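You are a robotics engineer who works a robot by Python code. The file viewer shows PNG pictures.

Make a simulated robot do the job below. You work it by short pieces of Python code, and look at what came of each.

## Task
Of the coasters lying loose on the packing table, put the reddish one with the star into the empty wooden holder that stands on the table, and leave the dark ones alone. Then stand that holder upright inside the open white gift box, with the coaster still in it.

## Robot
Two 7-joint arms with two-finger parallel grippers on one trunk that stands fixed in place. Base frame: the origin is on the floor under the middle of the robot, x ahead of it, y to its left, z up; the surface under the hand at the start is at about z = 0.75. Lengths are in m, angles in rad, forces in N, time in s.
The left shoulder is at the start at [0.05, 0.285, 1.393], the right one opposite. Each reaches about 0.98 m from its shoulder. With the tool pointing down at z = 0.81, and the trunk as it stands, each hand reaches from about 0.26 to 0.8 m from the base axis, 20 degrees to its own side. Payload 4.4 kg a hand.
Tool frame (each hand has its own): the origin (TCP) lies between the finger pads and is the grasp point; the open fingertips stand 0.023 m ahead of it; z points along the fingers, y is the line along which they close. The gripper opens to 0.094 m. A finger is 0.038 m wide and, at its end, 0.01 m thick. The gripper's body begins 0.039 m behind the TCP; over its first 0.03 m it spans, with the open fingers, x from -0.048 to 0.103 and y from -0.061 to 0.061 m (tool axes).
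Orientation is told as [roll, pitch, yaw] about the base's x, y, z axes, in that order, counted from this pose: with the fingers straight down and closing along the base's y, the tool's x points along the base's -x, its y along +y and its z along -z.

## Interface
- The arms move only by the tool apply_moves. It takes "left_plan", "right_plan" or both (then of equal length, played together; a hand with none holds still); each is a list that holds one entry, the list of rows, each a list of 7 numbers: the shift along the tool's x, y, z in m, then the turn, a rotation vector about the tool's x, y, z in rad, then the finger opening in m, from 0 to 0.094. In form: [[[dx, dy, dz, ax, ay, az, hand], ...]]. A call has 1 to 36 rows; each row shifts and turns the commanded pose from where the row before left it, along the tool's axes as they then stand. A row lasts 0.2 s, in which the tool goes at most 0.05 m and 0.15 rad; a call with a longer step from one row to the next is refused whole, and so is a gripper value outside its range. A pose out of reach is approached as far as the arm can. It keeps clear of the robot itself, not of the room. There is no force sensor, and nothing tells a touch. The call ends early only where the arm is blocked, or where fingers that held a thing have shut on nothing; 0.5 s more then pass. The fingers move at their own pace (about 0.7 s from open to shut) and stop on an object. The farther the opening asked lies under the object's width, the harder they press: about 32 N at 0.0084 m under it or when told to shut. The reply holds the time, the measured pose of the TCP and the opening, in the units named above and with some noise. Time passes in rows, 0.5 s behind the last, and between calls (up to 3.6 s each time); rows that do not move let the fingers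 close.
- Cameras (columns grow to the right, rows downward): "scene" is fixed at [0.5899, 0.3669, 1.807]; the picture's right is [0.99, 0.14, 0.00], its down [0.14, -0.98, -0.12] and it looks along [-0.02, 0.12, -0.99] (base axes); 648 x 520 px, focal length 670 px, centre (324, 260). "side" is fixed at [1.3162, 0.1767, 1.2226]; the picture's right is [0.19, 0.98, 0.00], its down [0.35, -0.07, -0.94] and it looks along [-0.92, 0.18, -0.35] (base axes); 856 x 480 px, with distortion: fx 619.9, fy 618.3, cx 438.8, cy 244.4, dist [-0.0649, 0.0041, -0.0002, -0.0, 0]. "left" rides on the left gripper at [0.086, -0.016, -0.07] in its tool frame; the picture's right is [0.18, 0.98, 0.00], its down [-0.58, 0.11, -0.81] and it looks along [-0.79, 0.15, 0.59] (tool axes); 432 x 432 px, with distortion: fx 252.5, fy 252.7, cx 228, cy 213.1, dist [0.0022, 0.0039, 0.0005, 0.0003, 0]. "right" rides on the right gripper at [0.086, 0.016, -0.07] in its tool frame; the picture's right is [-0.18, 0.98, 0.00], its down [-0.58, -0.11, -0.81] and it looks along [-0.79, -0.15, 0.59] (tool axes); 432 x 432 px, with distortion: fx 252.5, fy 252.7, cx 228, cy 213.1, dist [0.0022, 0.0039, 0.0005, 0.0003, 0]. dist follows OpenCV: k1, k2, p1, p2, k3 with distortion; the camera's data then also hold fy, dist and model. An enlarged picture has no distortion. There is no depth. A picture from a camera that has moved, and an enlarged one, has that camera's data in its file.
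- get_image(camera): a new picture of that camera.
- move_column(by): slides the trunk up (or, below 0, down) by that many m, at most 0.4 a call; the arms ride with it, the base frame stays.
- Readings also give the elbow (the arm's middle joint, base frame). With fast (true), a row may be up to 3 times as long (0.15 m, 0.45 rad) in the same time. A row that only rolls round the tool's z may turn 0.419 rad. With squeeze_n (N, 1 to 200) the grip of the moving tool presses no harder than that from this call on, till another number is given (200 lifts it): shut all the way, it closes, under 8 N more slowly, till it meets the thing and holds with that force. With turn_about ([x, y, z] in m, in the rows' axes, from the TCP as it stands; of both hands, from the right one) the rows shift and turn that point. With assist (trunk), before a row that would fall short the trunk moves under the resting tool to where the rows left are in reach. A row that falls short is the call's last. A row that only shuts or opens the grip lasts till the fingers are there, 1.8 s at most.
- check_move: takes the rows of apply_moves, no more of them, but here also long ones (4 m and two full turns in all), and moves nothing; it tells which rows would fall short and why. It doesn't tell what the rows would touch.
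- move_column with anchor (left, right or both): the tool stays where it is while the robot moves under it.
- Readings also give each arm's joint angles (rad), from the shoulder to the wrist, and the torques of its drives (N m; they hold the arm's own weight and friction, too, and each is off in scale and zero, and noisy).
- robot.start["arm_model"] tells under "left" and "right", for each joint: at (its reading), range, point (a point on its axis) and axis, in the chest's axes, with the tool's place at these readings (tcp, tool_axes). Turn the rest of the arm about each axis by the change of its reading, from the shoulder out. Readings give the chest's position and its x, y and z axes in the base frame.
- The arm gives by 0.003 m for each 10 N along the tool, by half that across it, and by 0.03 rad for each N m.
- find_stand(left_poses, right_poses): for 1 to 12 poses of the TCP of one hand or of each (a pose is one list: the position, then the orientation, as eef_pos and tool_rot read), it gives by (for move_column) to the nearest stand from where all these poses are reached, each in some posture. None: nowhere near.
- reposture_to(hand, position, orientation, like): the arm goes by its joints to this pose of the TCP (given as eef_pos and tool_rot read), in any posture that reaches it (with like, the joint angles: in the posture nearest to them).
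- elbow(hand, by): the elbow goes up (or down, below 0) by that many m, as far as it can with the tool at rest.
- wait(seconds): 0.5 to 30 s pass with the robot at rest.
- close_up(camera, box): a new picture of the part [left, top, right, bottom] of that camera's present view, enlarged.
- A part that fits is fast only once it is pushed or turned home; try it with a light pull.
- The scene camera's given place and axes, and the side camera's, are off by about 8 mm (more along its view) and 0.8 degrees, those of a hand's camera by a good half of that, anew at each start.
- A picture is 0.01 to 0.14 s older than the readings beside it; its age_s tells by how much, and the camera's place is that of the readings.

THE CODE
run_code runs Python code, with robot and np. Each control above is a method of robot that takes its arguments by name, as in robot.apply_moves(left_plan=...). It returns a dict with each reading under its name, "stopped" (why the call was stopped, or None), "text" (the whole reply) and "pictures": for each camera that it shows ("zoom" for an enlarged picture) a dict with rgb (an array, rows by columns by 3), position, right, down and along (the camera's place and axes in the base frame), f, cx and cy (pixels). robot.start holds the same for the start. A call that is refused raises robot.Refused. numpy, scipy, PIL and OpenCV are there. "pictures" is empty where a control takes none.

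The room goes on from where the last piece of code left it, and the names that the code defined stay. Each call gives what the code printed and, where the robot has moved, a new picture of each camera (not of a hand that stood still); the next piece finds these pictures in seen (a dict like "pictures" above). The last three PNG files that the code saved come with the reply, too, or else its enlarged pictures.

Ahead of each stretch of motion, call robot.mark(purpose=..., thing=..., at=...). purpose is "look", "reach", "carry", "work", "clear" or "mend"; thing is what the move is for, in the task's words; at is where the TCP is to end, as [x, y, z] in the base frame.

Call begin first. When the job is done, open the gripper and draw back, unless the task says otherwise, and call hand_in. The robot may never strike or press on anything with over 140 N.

Request:
begin()

```text
The code runs in /workdir/runs/start0.
time_s: 0.0
left_eef_pos: [0.4196, 0.4635, 1.0771]
left_tool_rot: [0.0, 0.0, 0.0]
left_gripper_width: 0.094
left_joint angles: [0.079, 1.21, -0.291, 2.11, 1.157, -1.585, 0.604]
left_joint torques: [10.16, 21.13, 11.65, 2.87, 0.12, -0.23, -0.04]
left_elbow: [0.0799, 0.6754, 1.2412]
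right_eef_pos: [0.5893, 0.0216, 1.1463]
right_tool_rot: [0.0, 0.0, 0.0]
right_gripper_width: 0.0938
right_joint angles: [1.262, 0.202, -1.37, 1.503, -1.883, 1.681, -1.888]
right_joint torques: [28.09, -3.47, 11.61, 0.8, 0.14, -0.29, 0.09]
right_elbow: [0.4454, -0.3493, 1.2714]
trunk travel left (down, up): [-0.472, 0.091]
chest position: [-0.0006, -0.0002, 1.3934]
chest axes: [[1.0, -0.0002, 0.0], [0.0002, 1.0, 0.0], [0.0, 0.0, 1.0]]
at 0 s; pictures: scene, right, left, side
```

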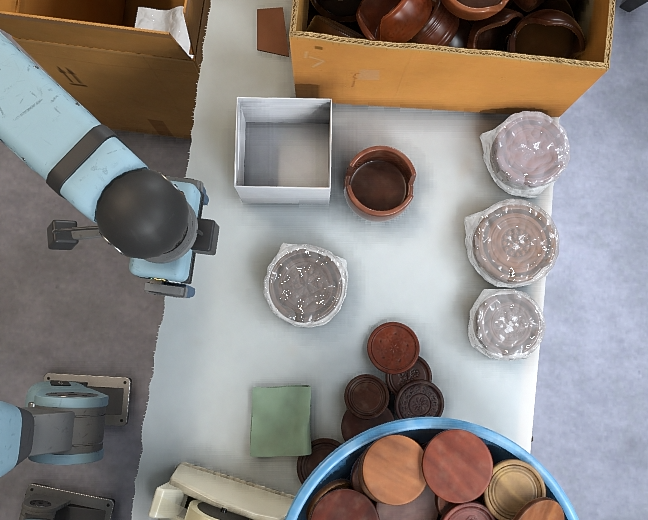

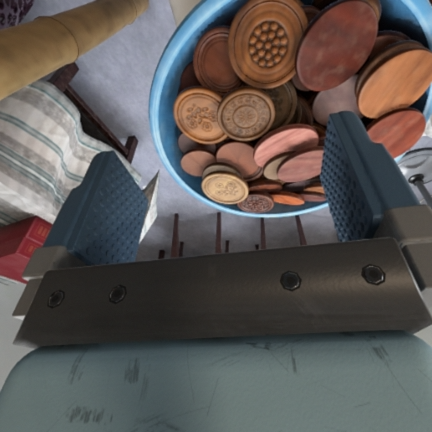

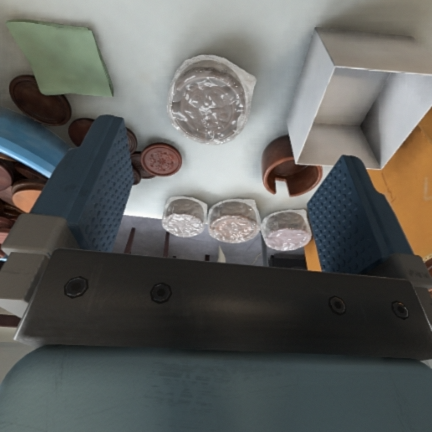

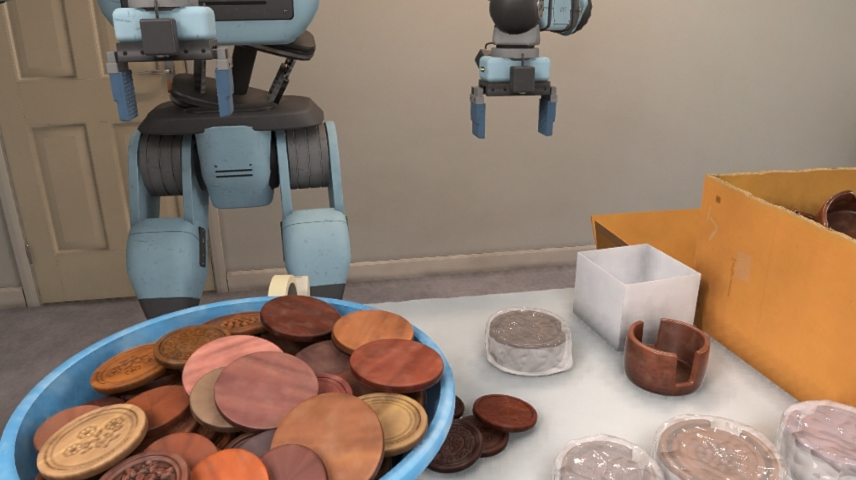

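```python
import json
from PIL import Image
print({k:(v if k not in('pictures','text') else '...') for k,v in robot.start.items()})
def save(p,name):
    Image.fromarray(np.asarray(p['rgb']).astype(np.uint8)).save(name)
z1=robot.close_up(camera='scene',box=[325,305,465,445])
print(z1['text'])
print({k:v for k,v in z1['pictures']['zoom'].items() if k!='rgb'}, z1['pictures']['zoom']['rgb'].shape)
z2=robot.close_up(camera='side',box=[420,370,560,480])
z3=robot.close_up(camera='left',box=[110,115,200,205])
save(z1['pictures']['zoom'],'z1.png');save(z2['pictures']['zoom'],'z2.png');save(z3['pictures']['zoom'],'z3.png')
```

```text
{'stopped': None, 'text': '...', 'time_s': 0.0, 'left_eef_pos': [0.4196, 0.4635, 1.0771], 'left_tool_rot': [0.0, 0.0, 0.0], 'left_gripper_width': 0.094, 'left_joint angles': [0.079, 1.21, -0.291, 2.11, 1.157, -1.585, 0.604], 'left_joint torques': [10.16, 21.13, 11.65, 2.87, 0.12, -0.23, -0.04], 'left_elbow': [0.0799, 0.6754, 1.2412], 'right_eef_pos': [0.5893, 0.0216, 1.1463], 'right_tool_rot': [0.0, 0.0, 0.0], 'right_gripper_width': 0.0938, 'right_joint angles': [1.262, 0.202, -1.37, 1.503, -1.883, 1.681, -1.888], 'right_joint torques': [28.09, -3.47, 11.61, 0.8, 0.14, -0.29, 0.09], 'right_elbow': [0.4454, -0.3493, 1.2714], 'trunk travel left (down, up)': [-0.472, 0.091], 'chest position': [-0.0006, -0.0002, 1.3934], 'chest axes': [[1.0, -0.0002, 0.0], [0.0002, 1.0, 0.0], [0.0, 0.0, 1.0]], 'pictures': '...', 'arm_model': {'left': {'at': [0.07767, 1.20951, -0.29182, 2.11028, 1.15698, -1.58563, 0.60458], 'range': [[-1.15192, 2.96706], [-0.40143, 2.56563], [-2.56563, 2.56563], [0.03491, 2.51327], [-2.86234, 2.86234], [-2.00713, 2.00713], [-3.00197, 3.00197]], 'point': [[0.05, 0.2094, 0.0], [0.05, 0.285, 0.0], [0.0535, 0.4029, -0.0444], [0.081, 0.6759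, -0.1519], [0.1969, 0.6182, -0.1581], [0.4208, 0.4637, -0.1541], [0.4207, 0.4638, -0.2091]], 'axis': [[0.0, -1.0, 0.0], [0.997, 0.0, 0.0776], [-0.0274, -0.9355, 0.3524], [-0.2173, -0.3385, -0.9155], [-0.823, 0.5678, -0.0146], [-0.5679, -0.8231, -0.0001], [0.0001, -0.0001, 1.0]], 'slides': [False, False, False, False, False, False, False], 'tcp': [0.4207, 0.4638, -0.3161], 'tool_axes': [[-1.0, -0.0006, 0.0001], [-0.0006, 1.0, 0.0001], [-0.0001, 0.0001, -1.0]]}, 'right': {'at': [1.26187, 0.20281, -1.37096, 1.5036, -1.88338, 1.68005, -1.8881], 'range': [[-1.15192, 2.96706], [-0.40143, 2.56563], [-2.56563, 2.56563], [0.03491, 2.51327], [-2.86234, 2.86234], [-2.00713, 2.00713], [-3.00197, 3.00197]], 'point': [[0.05, -0.2094, 0.0], [0.05, -0.285, 0.0], [0.1676, -0.3104, -0.0375], [0.4469, -0.3504, -0.1225], [0.5049, -0.2348, -0.1147], [0.5894, 0.0221, -0.085], [0.5894, 0.0221, -0.14]], 'axis': [[0.0, -1.0, 0.0], [-0.304, 0.0, -0.9527], [0.9332, -0.2013, -0.2978], [0.2599, -0.1945, 0.9459], [0.3104, 0.9443, 0.1089], [-0.95, 0.3123, 0.0], [0.0, -0.0001, -1.0]], 'slides': [False, False, False, False, False, False, False], 'tcp': [0.5894, 0.022, -0.247], 'tool_axes': [[-1.0, 0.0004, 0.0], [0.0004, 1.0, -0.0001], [0.0, -0.0001, -1.0]]}}}
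3.71 times; it has an f, cx and cy of its own
{'position': array([0.5899, 0.3669, 1.807 ]), 'right': array([0.9901, 0.1403, 0.    ]), 'down': array([ 0.1393, -0.9828, -0.1211]), 'along': array([-0.017 ,  0.1199, -0.9926]), 'f': 2487.7, 'cx': 60.3, 'cy': -167.1, 'age_s': 0.026} (520, 648, 3)
at 0 s; pictures: z1.png, z2.png, z3.png
```

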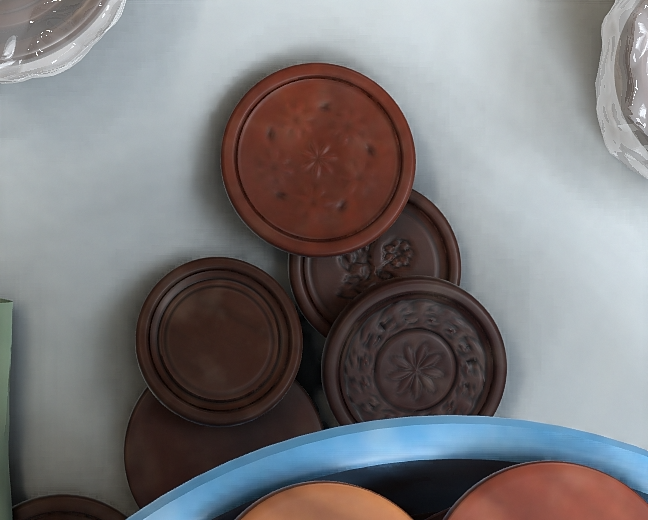

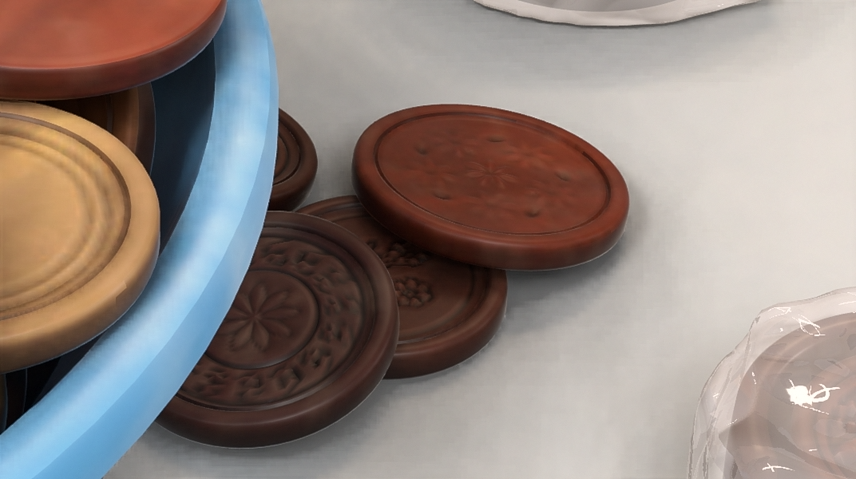

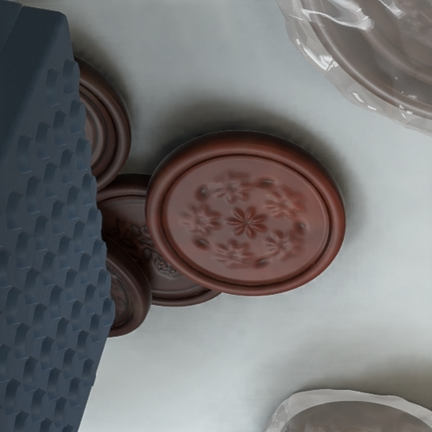

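```python
h1=robot.close_up(camera='scene',box=[325,130,435,235])
h2=robot.close_up(camera='side',box=[600,305,730,405])
h3=robot.close_up(camera='left',box=[245,120,335,210])
save(h1['pictures']['zoom'],'z1.png');save(h2['pictures']['zoom'],'z2.png');save(h3['pictures']['zoom'],'z3.png')
```

```text
at 0 s; pictures: z1.png, z2.png, z3.png
```

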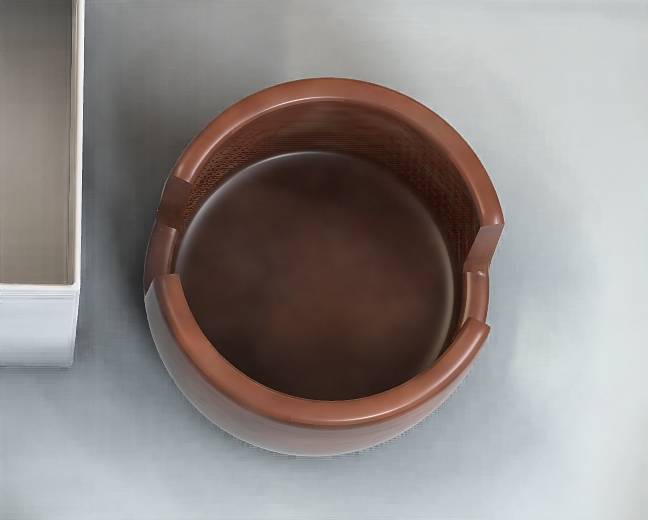

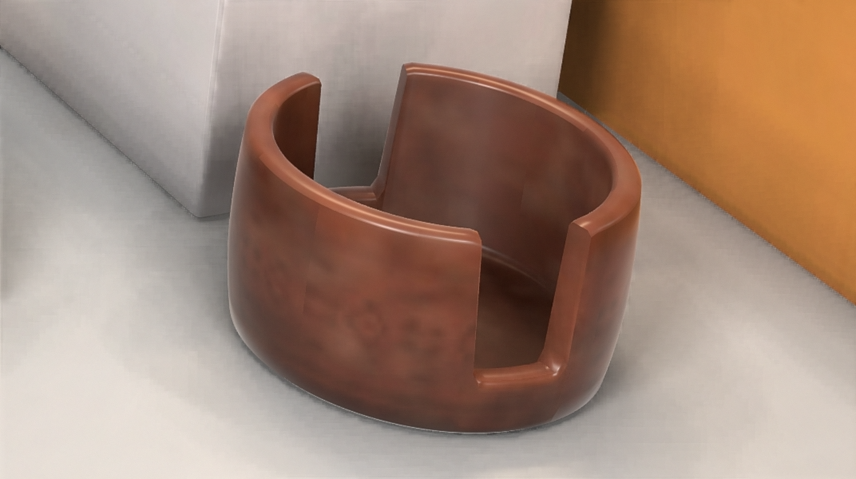

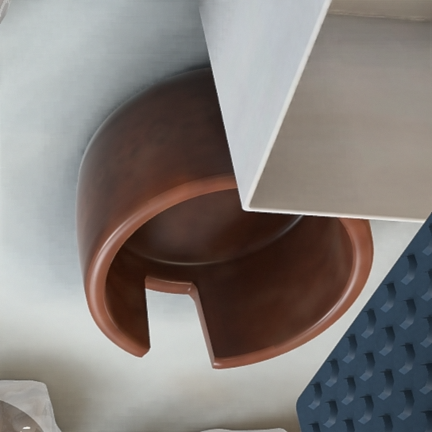

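```python
b1=robot.close_up(camera='scene',box=[215,85,355,220])
b2=robot.close_up(camera='side',box=[560,230,720,360])
b3=robot.close_up(camera='left',box=[272,15,432,175])
save(b1['pictures']['zoom'],'z1.png');save(b2['pictures']['zoom'],'z2.png');save(b3['pictures']['zoom'],'z3.png')
```

```text
at 0 s; pictures: z1.png, z2.png, z3.png
```

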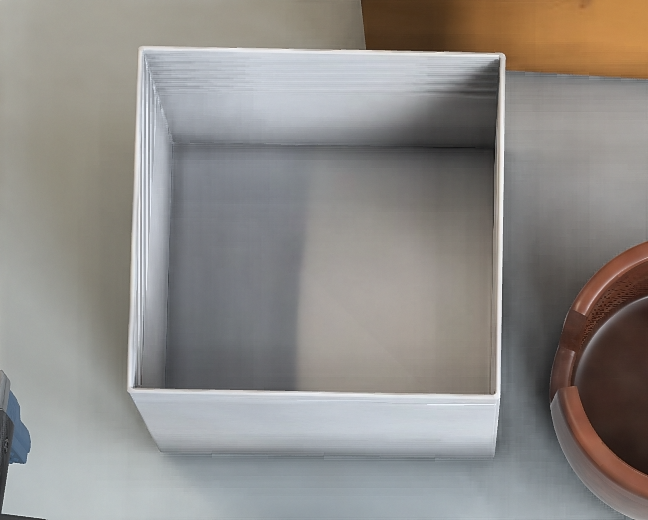

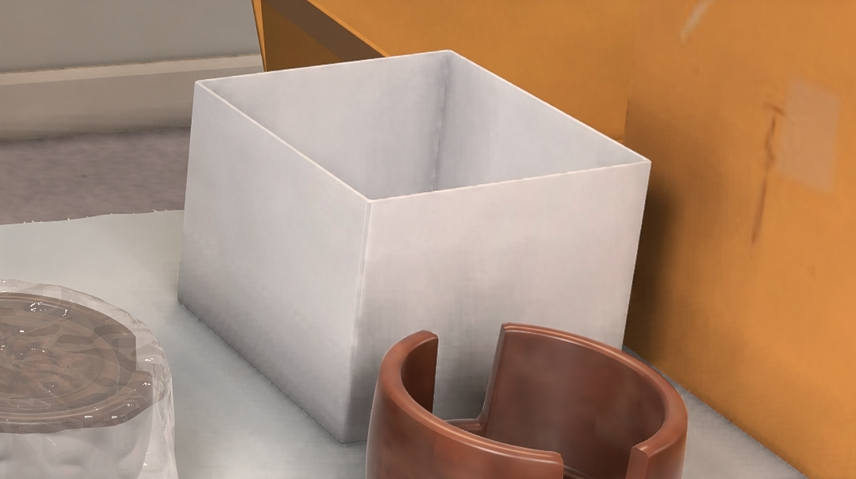

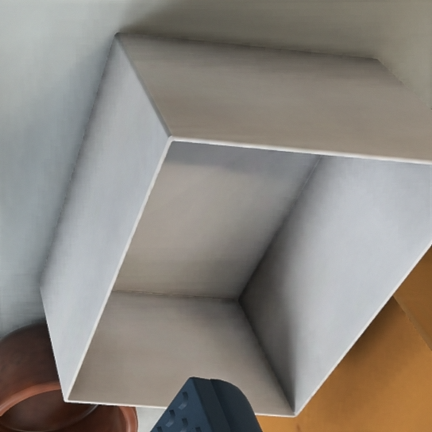

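```python
import cv2
from scipy.spatial.transform import Rotation as Rot
from scipy.optimize import least_squares
np.set_printoptions(precision=4,suppress=True,linewidth=150)
def Z(r): return r['pictures']['zoom']
def ray(p,uv):
    d=np.array(p['along'])+np.array(p['right'])*(uv[0]-p['cx'])/p['f']+np.array(p['down'])*(uv[1]-p['cy'])/p.get('fy',p['f'])
    return np.array(p['position']),d/np.linalg.norm(d)
def tri(obs):
    A=np.zeros((3,3));b=np.zeros(3)
    rs=[ray(p,uv) for p,uv in obs]
    for o,d in rs:
        M=np.eye(3)-np.outer(d,d);A+=M;b+=M@o
    X=np.linalg.solve(A,b)
    return X,[np.linalg.norm(np.cross(X-o,d)) for o,d in rs]
def onz(p,uv,z):
    o,d=ray(p,uv);return o+d*(z-o[2])/d[2]
OBS={
'A':[('scene',Z(b1),(128,390)),('side',Z(b2),(196,82)),('left',Z(b3),(170,138))],
'B':[('scene',Z(b1),(499,397)),('side',Z(b2),(370,202)),('left',Z(b3),(65,401))],
'C':[('scene',Z(b1),(504,54)),('side',Z(b2),(651,161)),('left',Z(b3),(296,416))],
'D':[('scene',Z(b1),(139,46)),('side',Z(b2),(450,50))],
'A0':[('scene',Z(b1),(161,452)),('side',Z(b2),(178,299)),('left',Z(b3),(117,33))],
'B0':[('scene',Z(b1),(495,458)),('side',Z(b2),(342,443)),('left',Z(b3),(41,287))],
'star':[('scene',Z(z1),(318,159)),('side',Z(z2),(491,175)),('left',Z(z3),(245,221))],
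'star2':[('scene',Z(z1),(415,370)),('side',Z(z2),(255,318))],
'nFarR':[('scene',Z(h1),(490,327)),('side',Z(h2),(480,240)),('left',Z(h3),(143,357))],
'nFarL':[('scene',Z(h1),(503,224)),('side',Z(h2),(588,231)),('left',Z(h3),(215,368))],
'nNearR':[('scene',Z(h1),(155,279)),('side',Z(h2),(306,72))],
'nNearL':[('scene',Z(h1),(171,175)),('side',Z(h2),(403,65))],
}
for k,o in OBS.items():
    X,e=tri([(p,uv) for c,p,uv in o]);print(k,X,np.array(e))
g1=robot.close_up(camera='side',box=[450,60,580,150])
g2=robot.close_up(camera='scene',box=[120,170,250,310])
g3=robot.close_up(camera='side',box=[90,20,260,135])
save(Z(g1),'z1.png');save(Z(g2),'z2.png');save(Z(g3),'z3.png')
```

```text
A [0.4339 0.5772 0.8571] [0.0084 0.0037 0.0066]
B [0.572  0.5922 0.8581] [0.0067 0.0035 0.0056]
C [0.5562 0.7242 0.8593] [0.007  0.0046 0.0063]
D [0.4138 0.7098 0.8518] [0.005 0.005]
A0 [0.4332 0.5775 0.7471] [0.0093 0.0034 0.0071]
B0 [0.5721 0.5925 0.7494] [0.008  0.0033 0.0069]
star [0.7002 0.377  0.7611] [0.005  0.003  0.0023]
star2 [0.7492 0.296  0.7603] [0.0035 0.0035]
nFarR [0.697  0.6076 0.8123] [0.006  0.003  0.0052]
nFarL [0.6974 0.64   0.8123] [0.0061 0.0034 0.0055]
nNearR [0.5919 0.609  0.8064] [0.0048 0.0048]
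nNearL [0.5922 0.642  0.8057] [0.0044 0.0044]
at 0 s; pictures: z1.png, z2.png, z3.png
```

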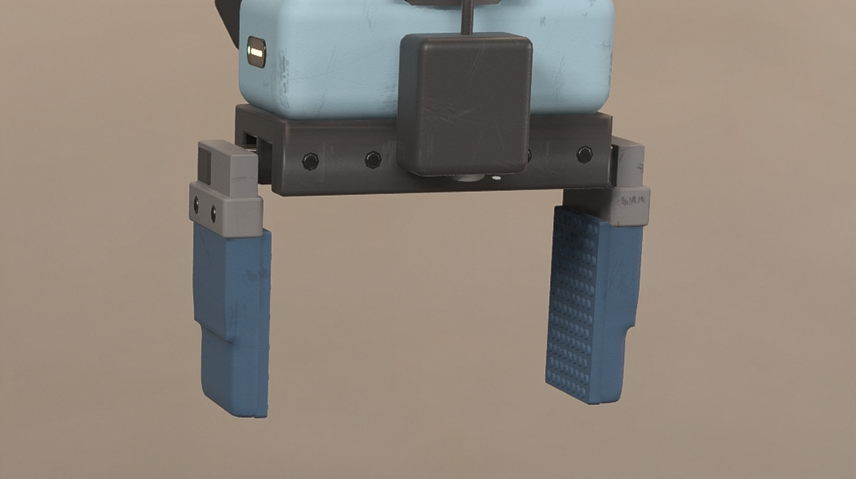

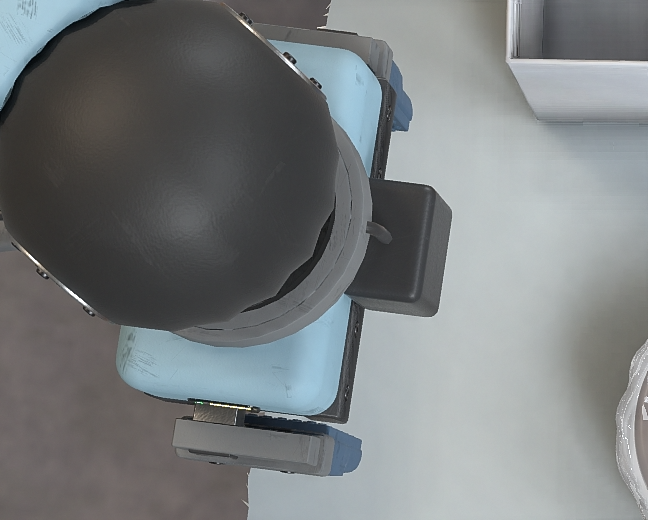

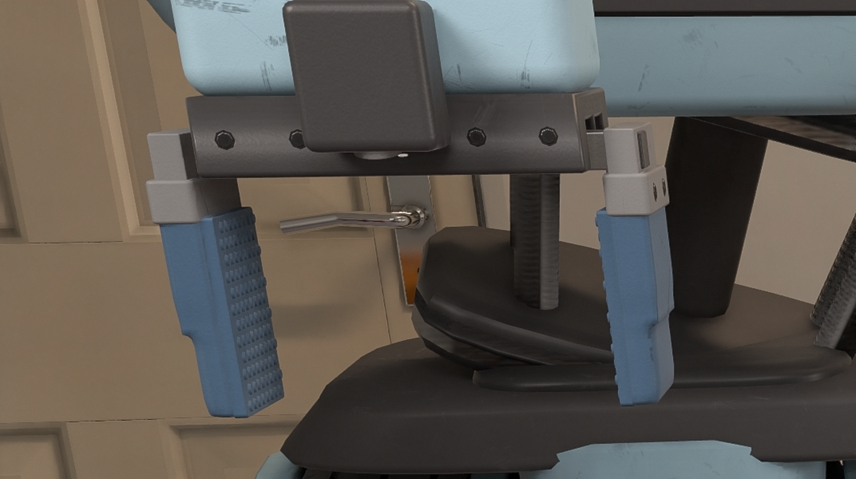

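```python
f1=robot.close_up(camera='left',box=[10,100,170,260])
f2=robot.close_up(camera='left',box=[285,140,425,280])
f3=robot.close_up(camera='left',box=[0,0,432,432])
save(Z(f1),'z1.png');save(Z(f2),'z2.png');save(Z(f3),'z3.png')
print({k:v for k,v in Z(f3).items() if k!='rgb'})
print({k:v for k,v in robot.start['pictures']['left'].items() if k!='rgb'})
print({k:v for k,v in robot.start['pictures']['side'].items() if k!='rgb'})
```

```text
{'position': array([0.3342, 0.447 , 1.1472]), 'right': array([-0.1848,  0.9827, -0.0005]), 'down': array([0.581 , 0.1097, 0.8065]), 'along': array([ 0.7926,  0.1488, -0.5912]), 'f': 253.5, 'cx': 228.0, 'cy': 213.3, 'age_s': 0.032}
{'position': array([0.3342, 0.447 , 1.1472]), 'right': array([-0.1848,  0.9827, -0.0005]), 'down': array([0.581 , 0.1097, 0.8065]), 'along': array([ 0.7926,  0.1488, -0.5912]), 'f': 252.5, 'cx': 228.0, 'cy': 213.1, 'fy': 252.7, 'dist': array([0.0022, 0.0039, 0.0005, 0.0003, 0.    ]), 'model': 'radial', 'age_s': 0.032}
{'position': array([1.3162, 0.1767, 1.2226]), 'right': array([0.1904, 0.9817, 0.    ]), 'down': array([ 0.3457, -0.0671, -0.9359]), 'along': array([-0.9188,  0.1782, -0.3521]), 'f': 619.9, 'cx': 438.8, 'cy': 244.4, 'fy': 618.3, 'dist': array([-0.0649,  0.0041, -0.0002, -0.    ,  0.    ]), 'model': 'radial', 'age_s': 0.019}
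at 0 s; pictures: z1.png, z2.png, z3.png
```

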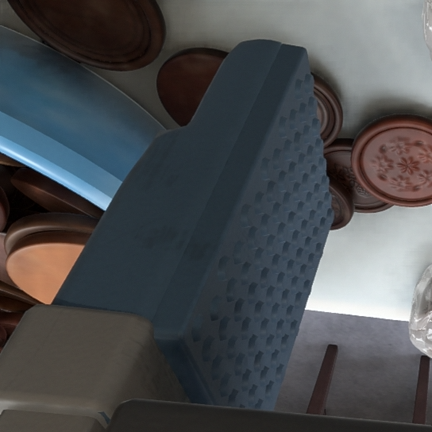

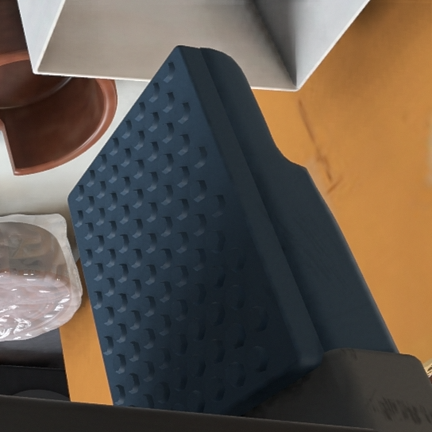

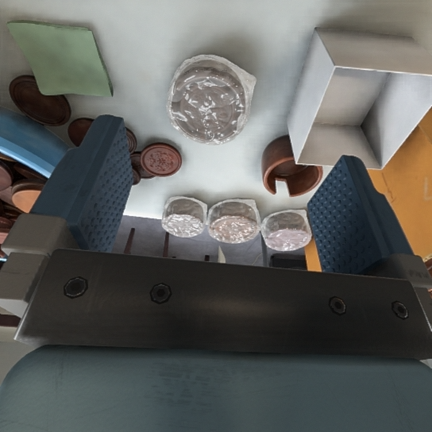

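```python
R0=np.diag([-1.,1,-1])
def toolR(rpy): return Rot.from_euler('xyz',rpy).as_matrix()@R0
def camR(p):
    M=np.array([p['right'],p['down'],p['along']]).T
    U,S,V=np.linalg.svd(M);return U@V
def corr(p,c):
    M=camR(p);q=dict(p)
    q['position']=np.array(p['position'])+M@c[:3]
    M2=M@Rot.from_rotvec(c[3:6]).as_matrix()
    q['right'],q['down'],q['along']=M2.T
    return q
def proj(p,X):
    d=(np.asarray(X)-p['position'])
    return np.stack([p['cx']+p['f']*(d@p['right'])/(d@p['along']),p['cy']+p['f']*(d@p['down'])/(d@p['along'])],-1)
L0=np.array([0.4200,0.4635,1.0771]);Rr0=np.array(robot.start['right_eef_pos'])
KN=[('left',Z(f2),(177,46),L0,-1,1),('left',Z(f2),(68,197),L0,1,1),('left',Z(f1),(306,48),L0,-1,-1),('left',Z(f1),(334,212),L0,1,-1),
('side',Z(g1),(546,381),L0,-1,1),('side',Z(g1),(588,404),L0,1,1),('side',Z(g1),(268,416),L0,1,-1),
('side',Z(g3),(247,417),Rr0,1,-1),('side',Z(g3),(284,396),Rr0,-1,-1),('side',Z(g3),(620,404),Rr0,1,1),
('scene',Z(g2),(408,131),L0,1,1),('scene',Z(g2),(361,438),L0,1,-1)]
names=list(OBS)
cams=['scene','side','left']
def res(x,verbose=False):
    C={c:x[6*i:6*i+6] for i,c in enumerate(cams)}
    w=x[18];P=x[20:].reshape(-1,3);r=[]
    for c in cams:
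        s=0.6 if c=='left' else 1
        r+=list(C[c][:3]/(np.array([.005,.005,.008])*s))+list(C[c][3:]/(0.009*s))
    r.append((x[19]-0.023)/0.001)
    for n,X in zip(names,P):
        for c,p,uv in OBS[n]:
            e=proj(corr(p,C[c]),X)-uv
            if verbose: print(n,c,e)
            r+=list(e/(3 if n[0]=='n' else 1.5))
    for c,p,uv,T,sx,sy in KN:
        e=proj(corr(p,C[c]),T+[sx*w/2,sy*0.047,-x[19]])-uv
        if verbose: print('fing',c,e)
        r+=list(e/3)
    d=dict(zip(names,P))
    for a,b in [('A','B'),('B','C'),('C','D'),('A0','B0')]: r.append((d[a][2]-d[b][2])/0.0007)
    for a,b in [('A','A0'),('B','B0')]: r+=list((d[a][:2]-d[b][:2])/0.001)
    return np.array(r)
x0=np.r_[np.zeros(18),0.036,0.023,np.concatenate([tri([(p,uv) for c,p,uv in OBS[n]])[0] for n in names])]
s=least_squares(res,x0,x_scale=0.01);res(s.x,True)
CC={c:s.x[6*i:6*i+6] for i,c in enumerate(cams)}
print(CC,s.x[18:20])
PT=dict(zip(names,s.x[20:].reshape(-1,3)))
cov=np.sqrt(np.diag(np.linalg.inv(s.jac.T@s.jac)))
for i,n in enumerate(names): print(n,PT[n],cov[20+3*i:23+3*i])
```

```text
A scene [1.5576 1.0027]
A side [ 0.0695 -0.4705]
A left [ 1.0666 -1.2965]
B scene [0.1261 0.3755]
B side [-0.0117 -0.2609]
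B left [0.328  0.3623]
C scene [-0.1741  0.3157]
C side [-0.2522  0.4699]
C left [0.79 0.95]
D scene [-0.1467  0.1908]
D side [0.2741 0.0365]
A0 scene [ 0.4538 -0.4254]
A0 side [ 0.1495 -0.4287]
A0 left [-0.7459 -0.267 ]
B0 scene [-0.0903 -0.4656]
B0 side [ 0.8663 -0.2868]
B0 left [-1.7068 -1.2406]
star scene [-0.0161  0.463 ]
star side [-0.2762 -0.0457]
star left [0.798  0.1287]
star2 scene [-0.2642  0.6875]
star2 side [0.4867 0.0212]
nFarR scene [-1.6373 -1.49  ]
nFarR side [0.1405 0.8521]
nFarR left [-2.1013  1.5576]
nFarL scene [-1.0371 -0.954 ]
nFarL side [0.1109 0.4869]
nFarL left [-1.39    0.9077]
nNearR scene [ 1.0269 -1.6794]
nNearR side [-1.8937  0.2509]
nNearL scene [ 0.3068 -0.4804]
nNearL side [-0.5446  0.0832]
fing left [-1.7561 -1.675 ]
fing left [-0.5116 -1.6195]
fing left [2.1019 0.1369]
fing left [-0.4475  4.6745]
fing side [-1.5102  1.2943]
fing side [-1.0455  0.0468]
fing side [2.4676 0.6128]
fing side [ 1.6433 -1.4193]
fing side [ 0.1201 -0.1512]
fing side [-3.7076  0.3668]
fing scene [-2.7282  0.1605]
fing scene [-1.2557 -3.1146]
{'scene': array([-0.0055, -0.0062,  0.0039,  0.0011,  0.01  ,  0.0146]), 'side': array([-0.0011, -0.0016, -0.0037,  0.0038,  0.0001,  0.0028]), 'left': array([-0.0013, -0.0012,  0.0042,  0.0036,  0.0015, -0.0089])} [0.036  0.0228]
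A [0.4357 0.5785 0.8599] [0.0008 0.0007 0.0013]
B [0.5728 0.5936 0.8597] [0.0009 0.0008 0.0013]
C [0.5582 0.7259 0.8597] [0.001  0.001  0.0013]
D [0.4203 0.7114 0.8597] [0.0012 0.001  0.0014]
A0 [0.4353 0.5785 0.7508] [0.001  0.0009 0.0014]
B0 [0.573  0.5935 0.7509] [0.001  0.001  0.0014]
star [0.6991 0.3788 0.7631] [0.0012 0.001  0.0014]
star2 [0.7482 0.2982 0.7631] [0.0014 0.0011 0.0016]
nFarR [0.6977 0.6087 0.813 ] [0.0011 0.0012 0.0016]
nFarL [0.6984 0.6412 0.8126] [0.0012 0.0012 0.0016]
nNearR [0.5953 0.6109 0.8125] [0.0012 0.0012 0.0017]
nNearL [0.5961 0.6436 0.8121] [0.0013 0.0012 0.0017]
at 0 s; pictures: none, as the robot has not moved
```

```python
cz1,cz2,cz3=corr(Z(z1),CC['scene']),corr(Z(z2),CC['side']),corr(Z(z3),CC['left'])
ch1,ch2,ch3=corr(Z(h1),CC['scene']),corr(Z(h2),CC['side']),corr(Z(h3),CC['left'])
def fitc(P):
    P=np.array(P)[:,:2];A=np.c_[2*P,np.ones(len(P))];s=np.linalg.lstsq(A,(P**2).sum(1),rcond=None)[0]
    r=np.sqrt(s[2]+s[0]**2+s[1]**2);return s[:2],r,np.linalg.norm(P-s[:2],axis=1)-r
print('inner',fitc([onz(ch1,uv,0.811) for uv in [(193,182),(325,100),(481,226),(469,317),(330,400),(179,274)]]))
print('outer',fitc([onz(ch1,uv,0.810) for uv in [(171,175),(325,77),(504,224),(491,327),(330,427),(154,279)]]))
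def circ(c,n,r,N=120):
    n=np.array(n,float);n/=np.linalg.norm(n);a=np.cross(n,[1,0,0]);a/=np.linalg.norm(a);b=np.cross(n,a)
    t=np.linspace(0,2*np.pi,N);return np.array(c)+r*(np.outer(np.cos(t),a)+np.outer(np.sin(t),b))
def draw(p,curves,name,sc=2,gam=0.7):
    im=np.asarray(p['rgb']).astype(np.float32)/255
    im=(255*im**gam).astype(np.uint8)
    im=cv2.resize(im,None,fx=sc,fy=sc,interpolation=cv2.INTER_CUBIC)
    cols=[(0,255,0),(0,255,255),(255,255,0),(255,0,255),(0,0,255),(255,255,255)]
    for i,cv in enumerate(curves):
        for u in proj(p,cv):
            cv2.circle(im,(int(round((u[0]+.5)*sc)),int(round((u[1]+.5)*sc))),1,cols[i%6],-1)
    Image.fromarray(im).save(name)
# groove of the coaster
G=[(cz1,[(318,76),(236,158),(401,160),(318,241)]),(cz2,[(376,152),(611,198),(450,112),(535,235)]),(cz3,[(163,210),(331,225),(235,153),(255,284)])]
def r2(x):
    C=circ(x[:3],[x[3],x[4],1],x[5],2000);r=[]
    for p,uvs in G:
        U=proj(p,C)
        for uv in uvs: r.append(cv2.pointPolygonTest(U.astype(np.float32),(float(uv[0]),float(uv[1])),True))
    return r
s2=least_squares(r2,[0.699,0.379,0.764,0.01,0.2,0.035],diff_step=None,jac=lambda x:np.array([(np.array(r2(x+e*1e-4))-r2(x-e*1e-4))/2e-4 for e in np.eye(6)]).T)
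print(s2.x,s2.fun)
cc=s2.x[:3];cn=np.array([s2.x[3],s2.x[4],1]);cn/=np.linalg.norm(cn)
cur=[circ(cc,cn,s2.x[5]),circ(cc-0.002*cn,cn,0.0405),circ(cc-0.008*cn,cn,0.0405)]
draw(cz1,cur,'z1.png');draw(cz2,cur,'z2.png');draw(cz3,cur,'z3.png')
```

```text
inner (array([0.6473, 0.6267]), np.float64(0.047009737138422145), array([-0.    ,  0.    , -0.0001,  0.0001, -0.0001,  0.0001]))
outer (array([0.6472, 0.6264]), np.float64(0.05455090628553038), array([-0.0004,  0.0004, -0.0002, -0.0001,  0.0002,  0.0001]))
[ 0.6988  0.3797  0.7641 -0.072   0.127   0.0342] [ 0.4212  0.7293 -0.4129 -0.7048 -1.3354 -1.0211 -0.3084  0.4955  2.1041  0.6807 -0.4001  0.811 ]
at 0 s; pictures: z1.png, z2.png, z3.png
```

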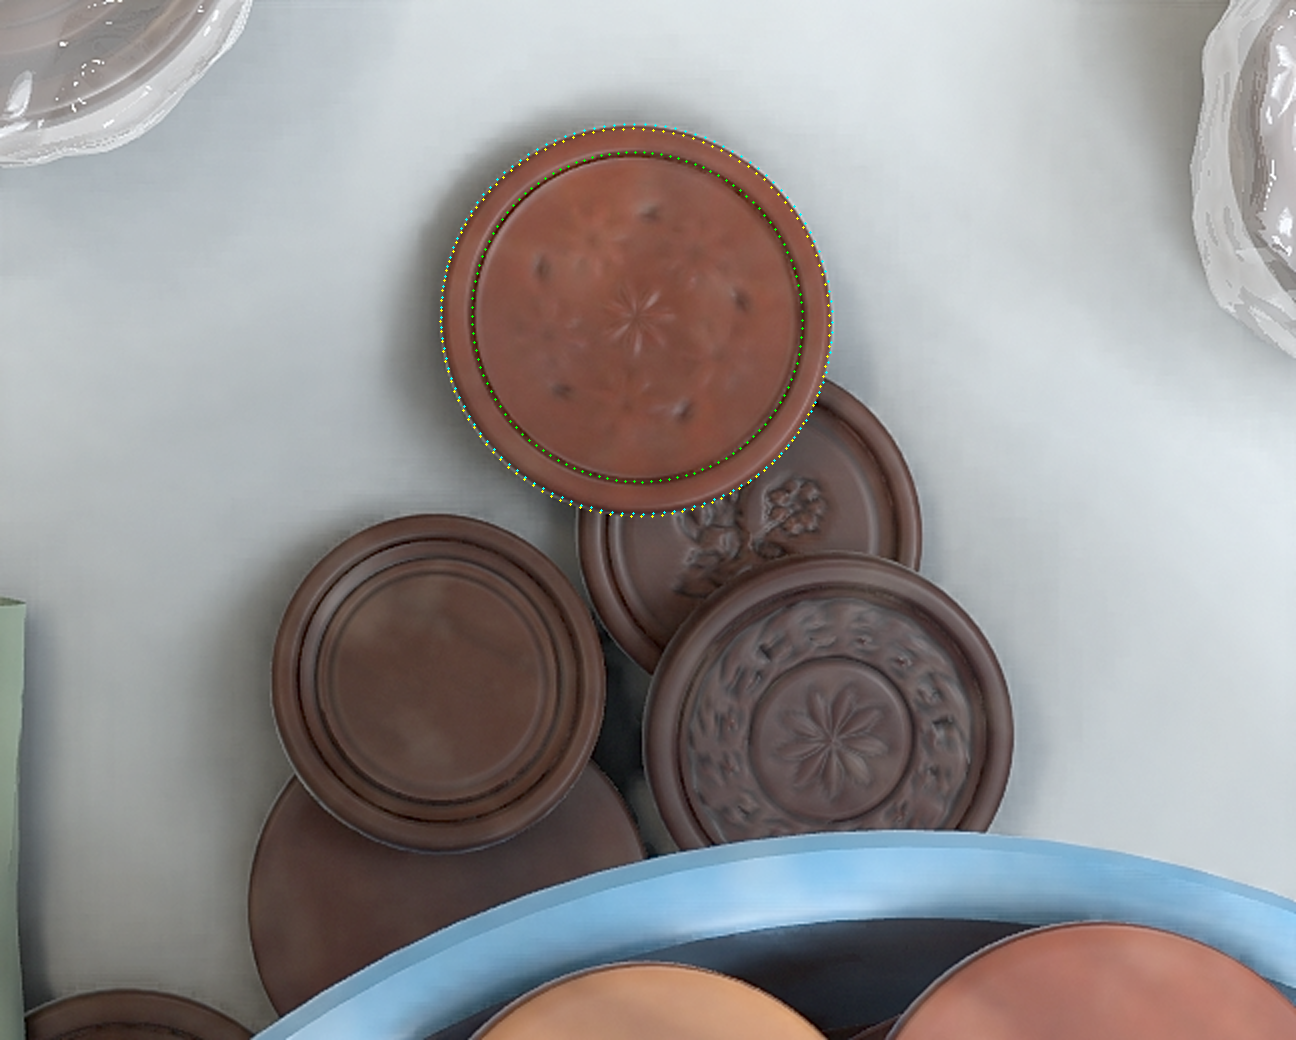

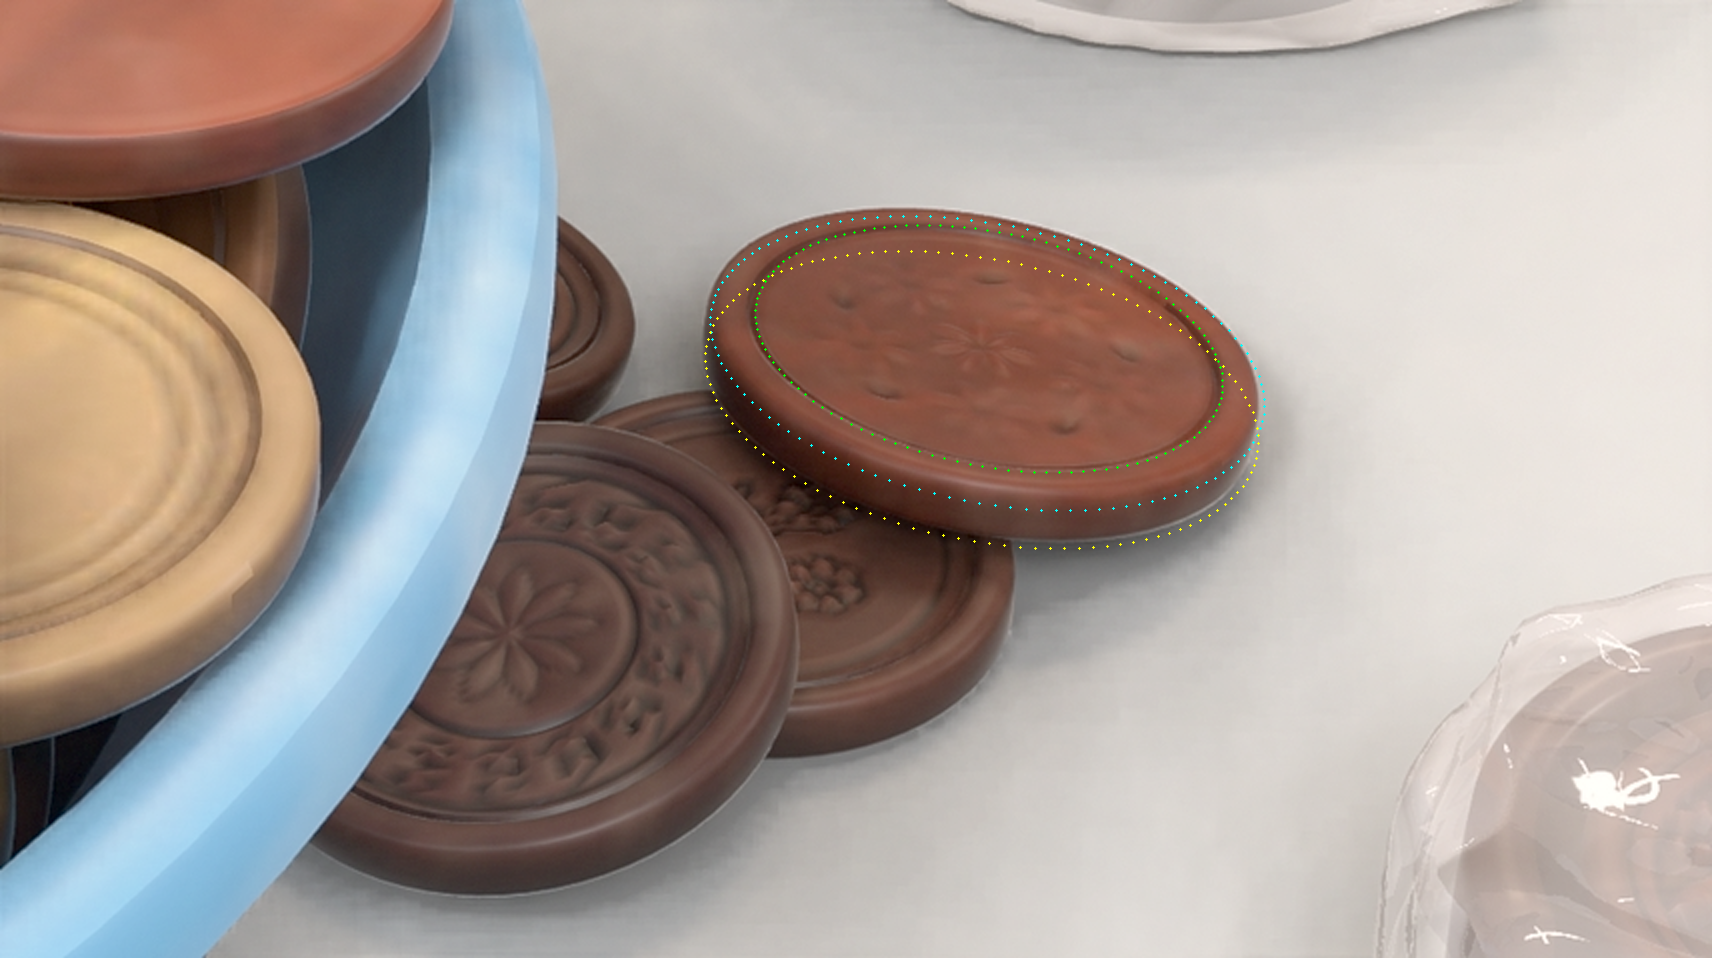

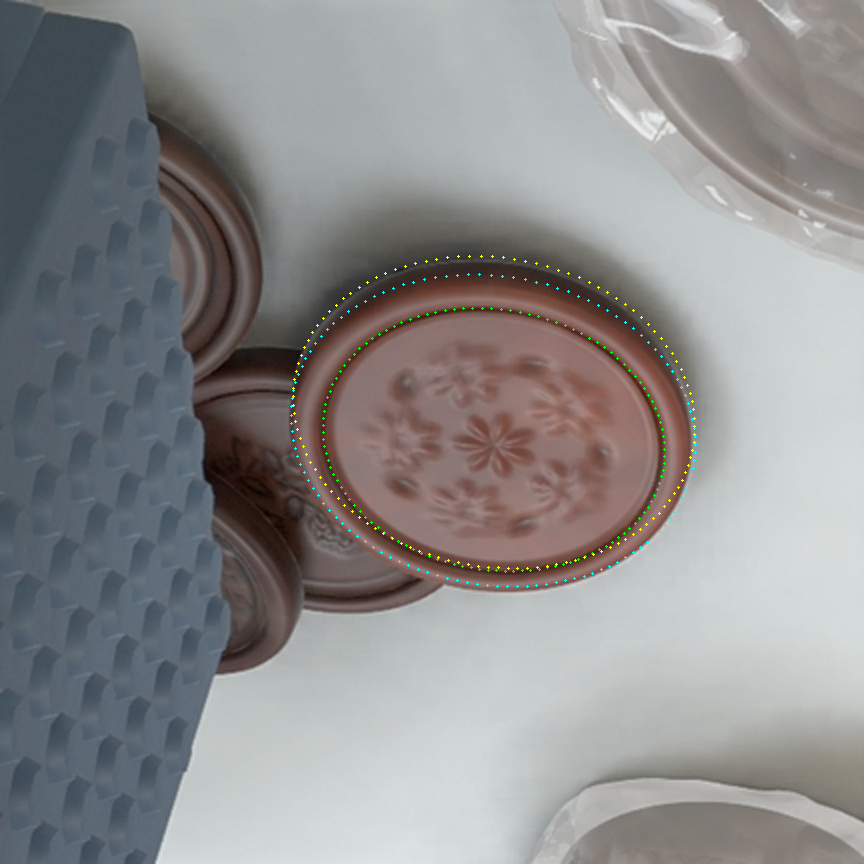

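```python
S0=corr(Z(robot.close_up(camera='scene',box=[0,0,648,520])),CC['scene'])
D0=corr(Z(robot.close_up(camera='side',box=[0,0,856,480])),CC['side'])
print(S0['f'],S0['cx'],S0['cy'],D0['f'],D0['cx'],D0['cy'])
print('carton base',onz(S0,(335,104),0.75),onz(S0,(560,116),0.75))
for z in (0.95,0.98,1.0): print('carton top',z,onz(S0,(290,33),z),onz(S0,(608,67),z))
for z in (0.85,0.88,0.9): print('basin',z,fitc([onz(S0,uv,z) for uv in [(287,518),(330,455),(430,417),(520,447),(577,518)]])[:2])
print('wrapped',onz(S0,(306,285),0.79))
print('floor edge',[ (z,np.linalg.norm(onz(ch1,(312,151),z)[:2]-[0.6472,0.6265])) for z in (0.754,0.758,0.762)])
HC=np.array([0.6472,0.6265])
cur=[circ([*HC,0.812],[0,0,1],0.047),circ([*HC,0.811],[0,0,1],0.0545),circ([*HC,0.78],[0,0,1],0.057),circ([*HC,0.752],[0,0,1],0.054),circ([*HC,0.76],[0,0,1],0.047)]
draw(ch2,cur,'z1.png');draw(ch1,cur,'z2.png')
def rpy(R): return Rot.from_matrix(R@R0.T).as_euler('xyz')
def Rz(a): return Rot.from_euler('z',a,degrees=True).as_matrix()
def Rx(a): return Rot.from_euler('x',a,degrees=True).as_matrix()
def Ry(a): return Rot.from_euler('y',a,degrees=True).as_matrix()
Rg=Rz(-70)@R0@Rx(-1.8)
print(Rg, Rg[:,1]@cn)
Rh=Rz(-91.3)@R0@Ry(35);print(Rh)
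poses=[[0.695,0.39,0.778,*rpy(Rg)],[0.647,0.623,0.83,*rpy(Rh)],[0.647,0.6265,0.816,0,0,0],[0.647,0.6265,0.95,0,0,0],[0.497,0.652,0.818,0,0,0]]
print(robot.find_stand(left_poses=[list(map(float,p)) for p in poses])['text'])
def rows_from(p0,Rs,wps):
    rows=[];p=np.array(p0,float);R=Rs
    for q,Q,g in wps:
        rows.append([*map(float,R.T@(np.array(q)-p)),*map(float,Rot.from_matrix(R.T@Q).as_rotvec()),float(g)])
        p=np.array(q,float);R=Q
    return rows
w=[([0.695,0.39,0.85],Rg,.094),([0.695,0.39,0.778],Rg,.094),([0.695,0.39,0.85],Rg,.094),([0.647,0.623,0.88],Rh,.094),([0.647,0.623,0.83],Rh,.094),([0.647,0.623,0.86],Rh,.094),([0.647,0.6265,0.86],R0,.094),([0.647,0.6265,0.816],R0,.094),([0.647,0.6265,0.95],R0,.094),([0.497,0.652,0.95],R0,.094),([0.497,0.652,0.818],R0,.094)]
print(robot.check_move(left_plan=[rows_from(L0,R0,w)])['text'])
```

```text
669.8 324.0 260.0 589.9 437.2 243.8
carton base [0.5616 0.7594 0.75  ] [0.9287 0.7861 0.75  ]
carton top 0.95 [0.4938 0.7762 0.95  ] [0.9214 0.7835 0.95  ]
carton top 0.98 [0.497  0.7621 0.98  ] [0.9096 0.7691 0.98  ]
carton top 1.0 [0.4991 0.7526 1.    ] [0.9017 0.7594 1.    ]
basin 0.85 (array([0.7776, 0.077 ]), np.float64(0.21408966737932533))
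basin 0.88 (array([0.7715, 0.0863]), np.float64(0.20735655850812298))
basin 0.9 (array([0.7674, 0.0925]), np.float64(0.20286781926065228))
wrapped [0.5538 0.4562 0.79  ]
floor edge [(0.754, np.float64(0.04692353924834531)), (0.758, np.float64(0.045817682690163994)), (0.762, np.float64(0.04471484626711379))]
[[-0.342   0.9392  0.0295]
 [ 0.9397  0.3419  0.0107]
 [ 0.      0.0314 -0.9995]] 0.007169370388029936
[[ 0.0186  0.9997  0.013 ]
 [ 0.8189 -0.0227  0.5734]
 [ 0.5736  0.     -0.8192]]
by: -0.3
every row is in reach
at 0 s; pictures: scene, side, z1.png, z2.png
```

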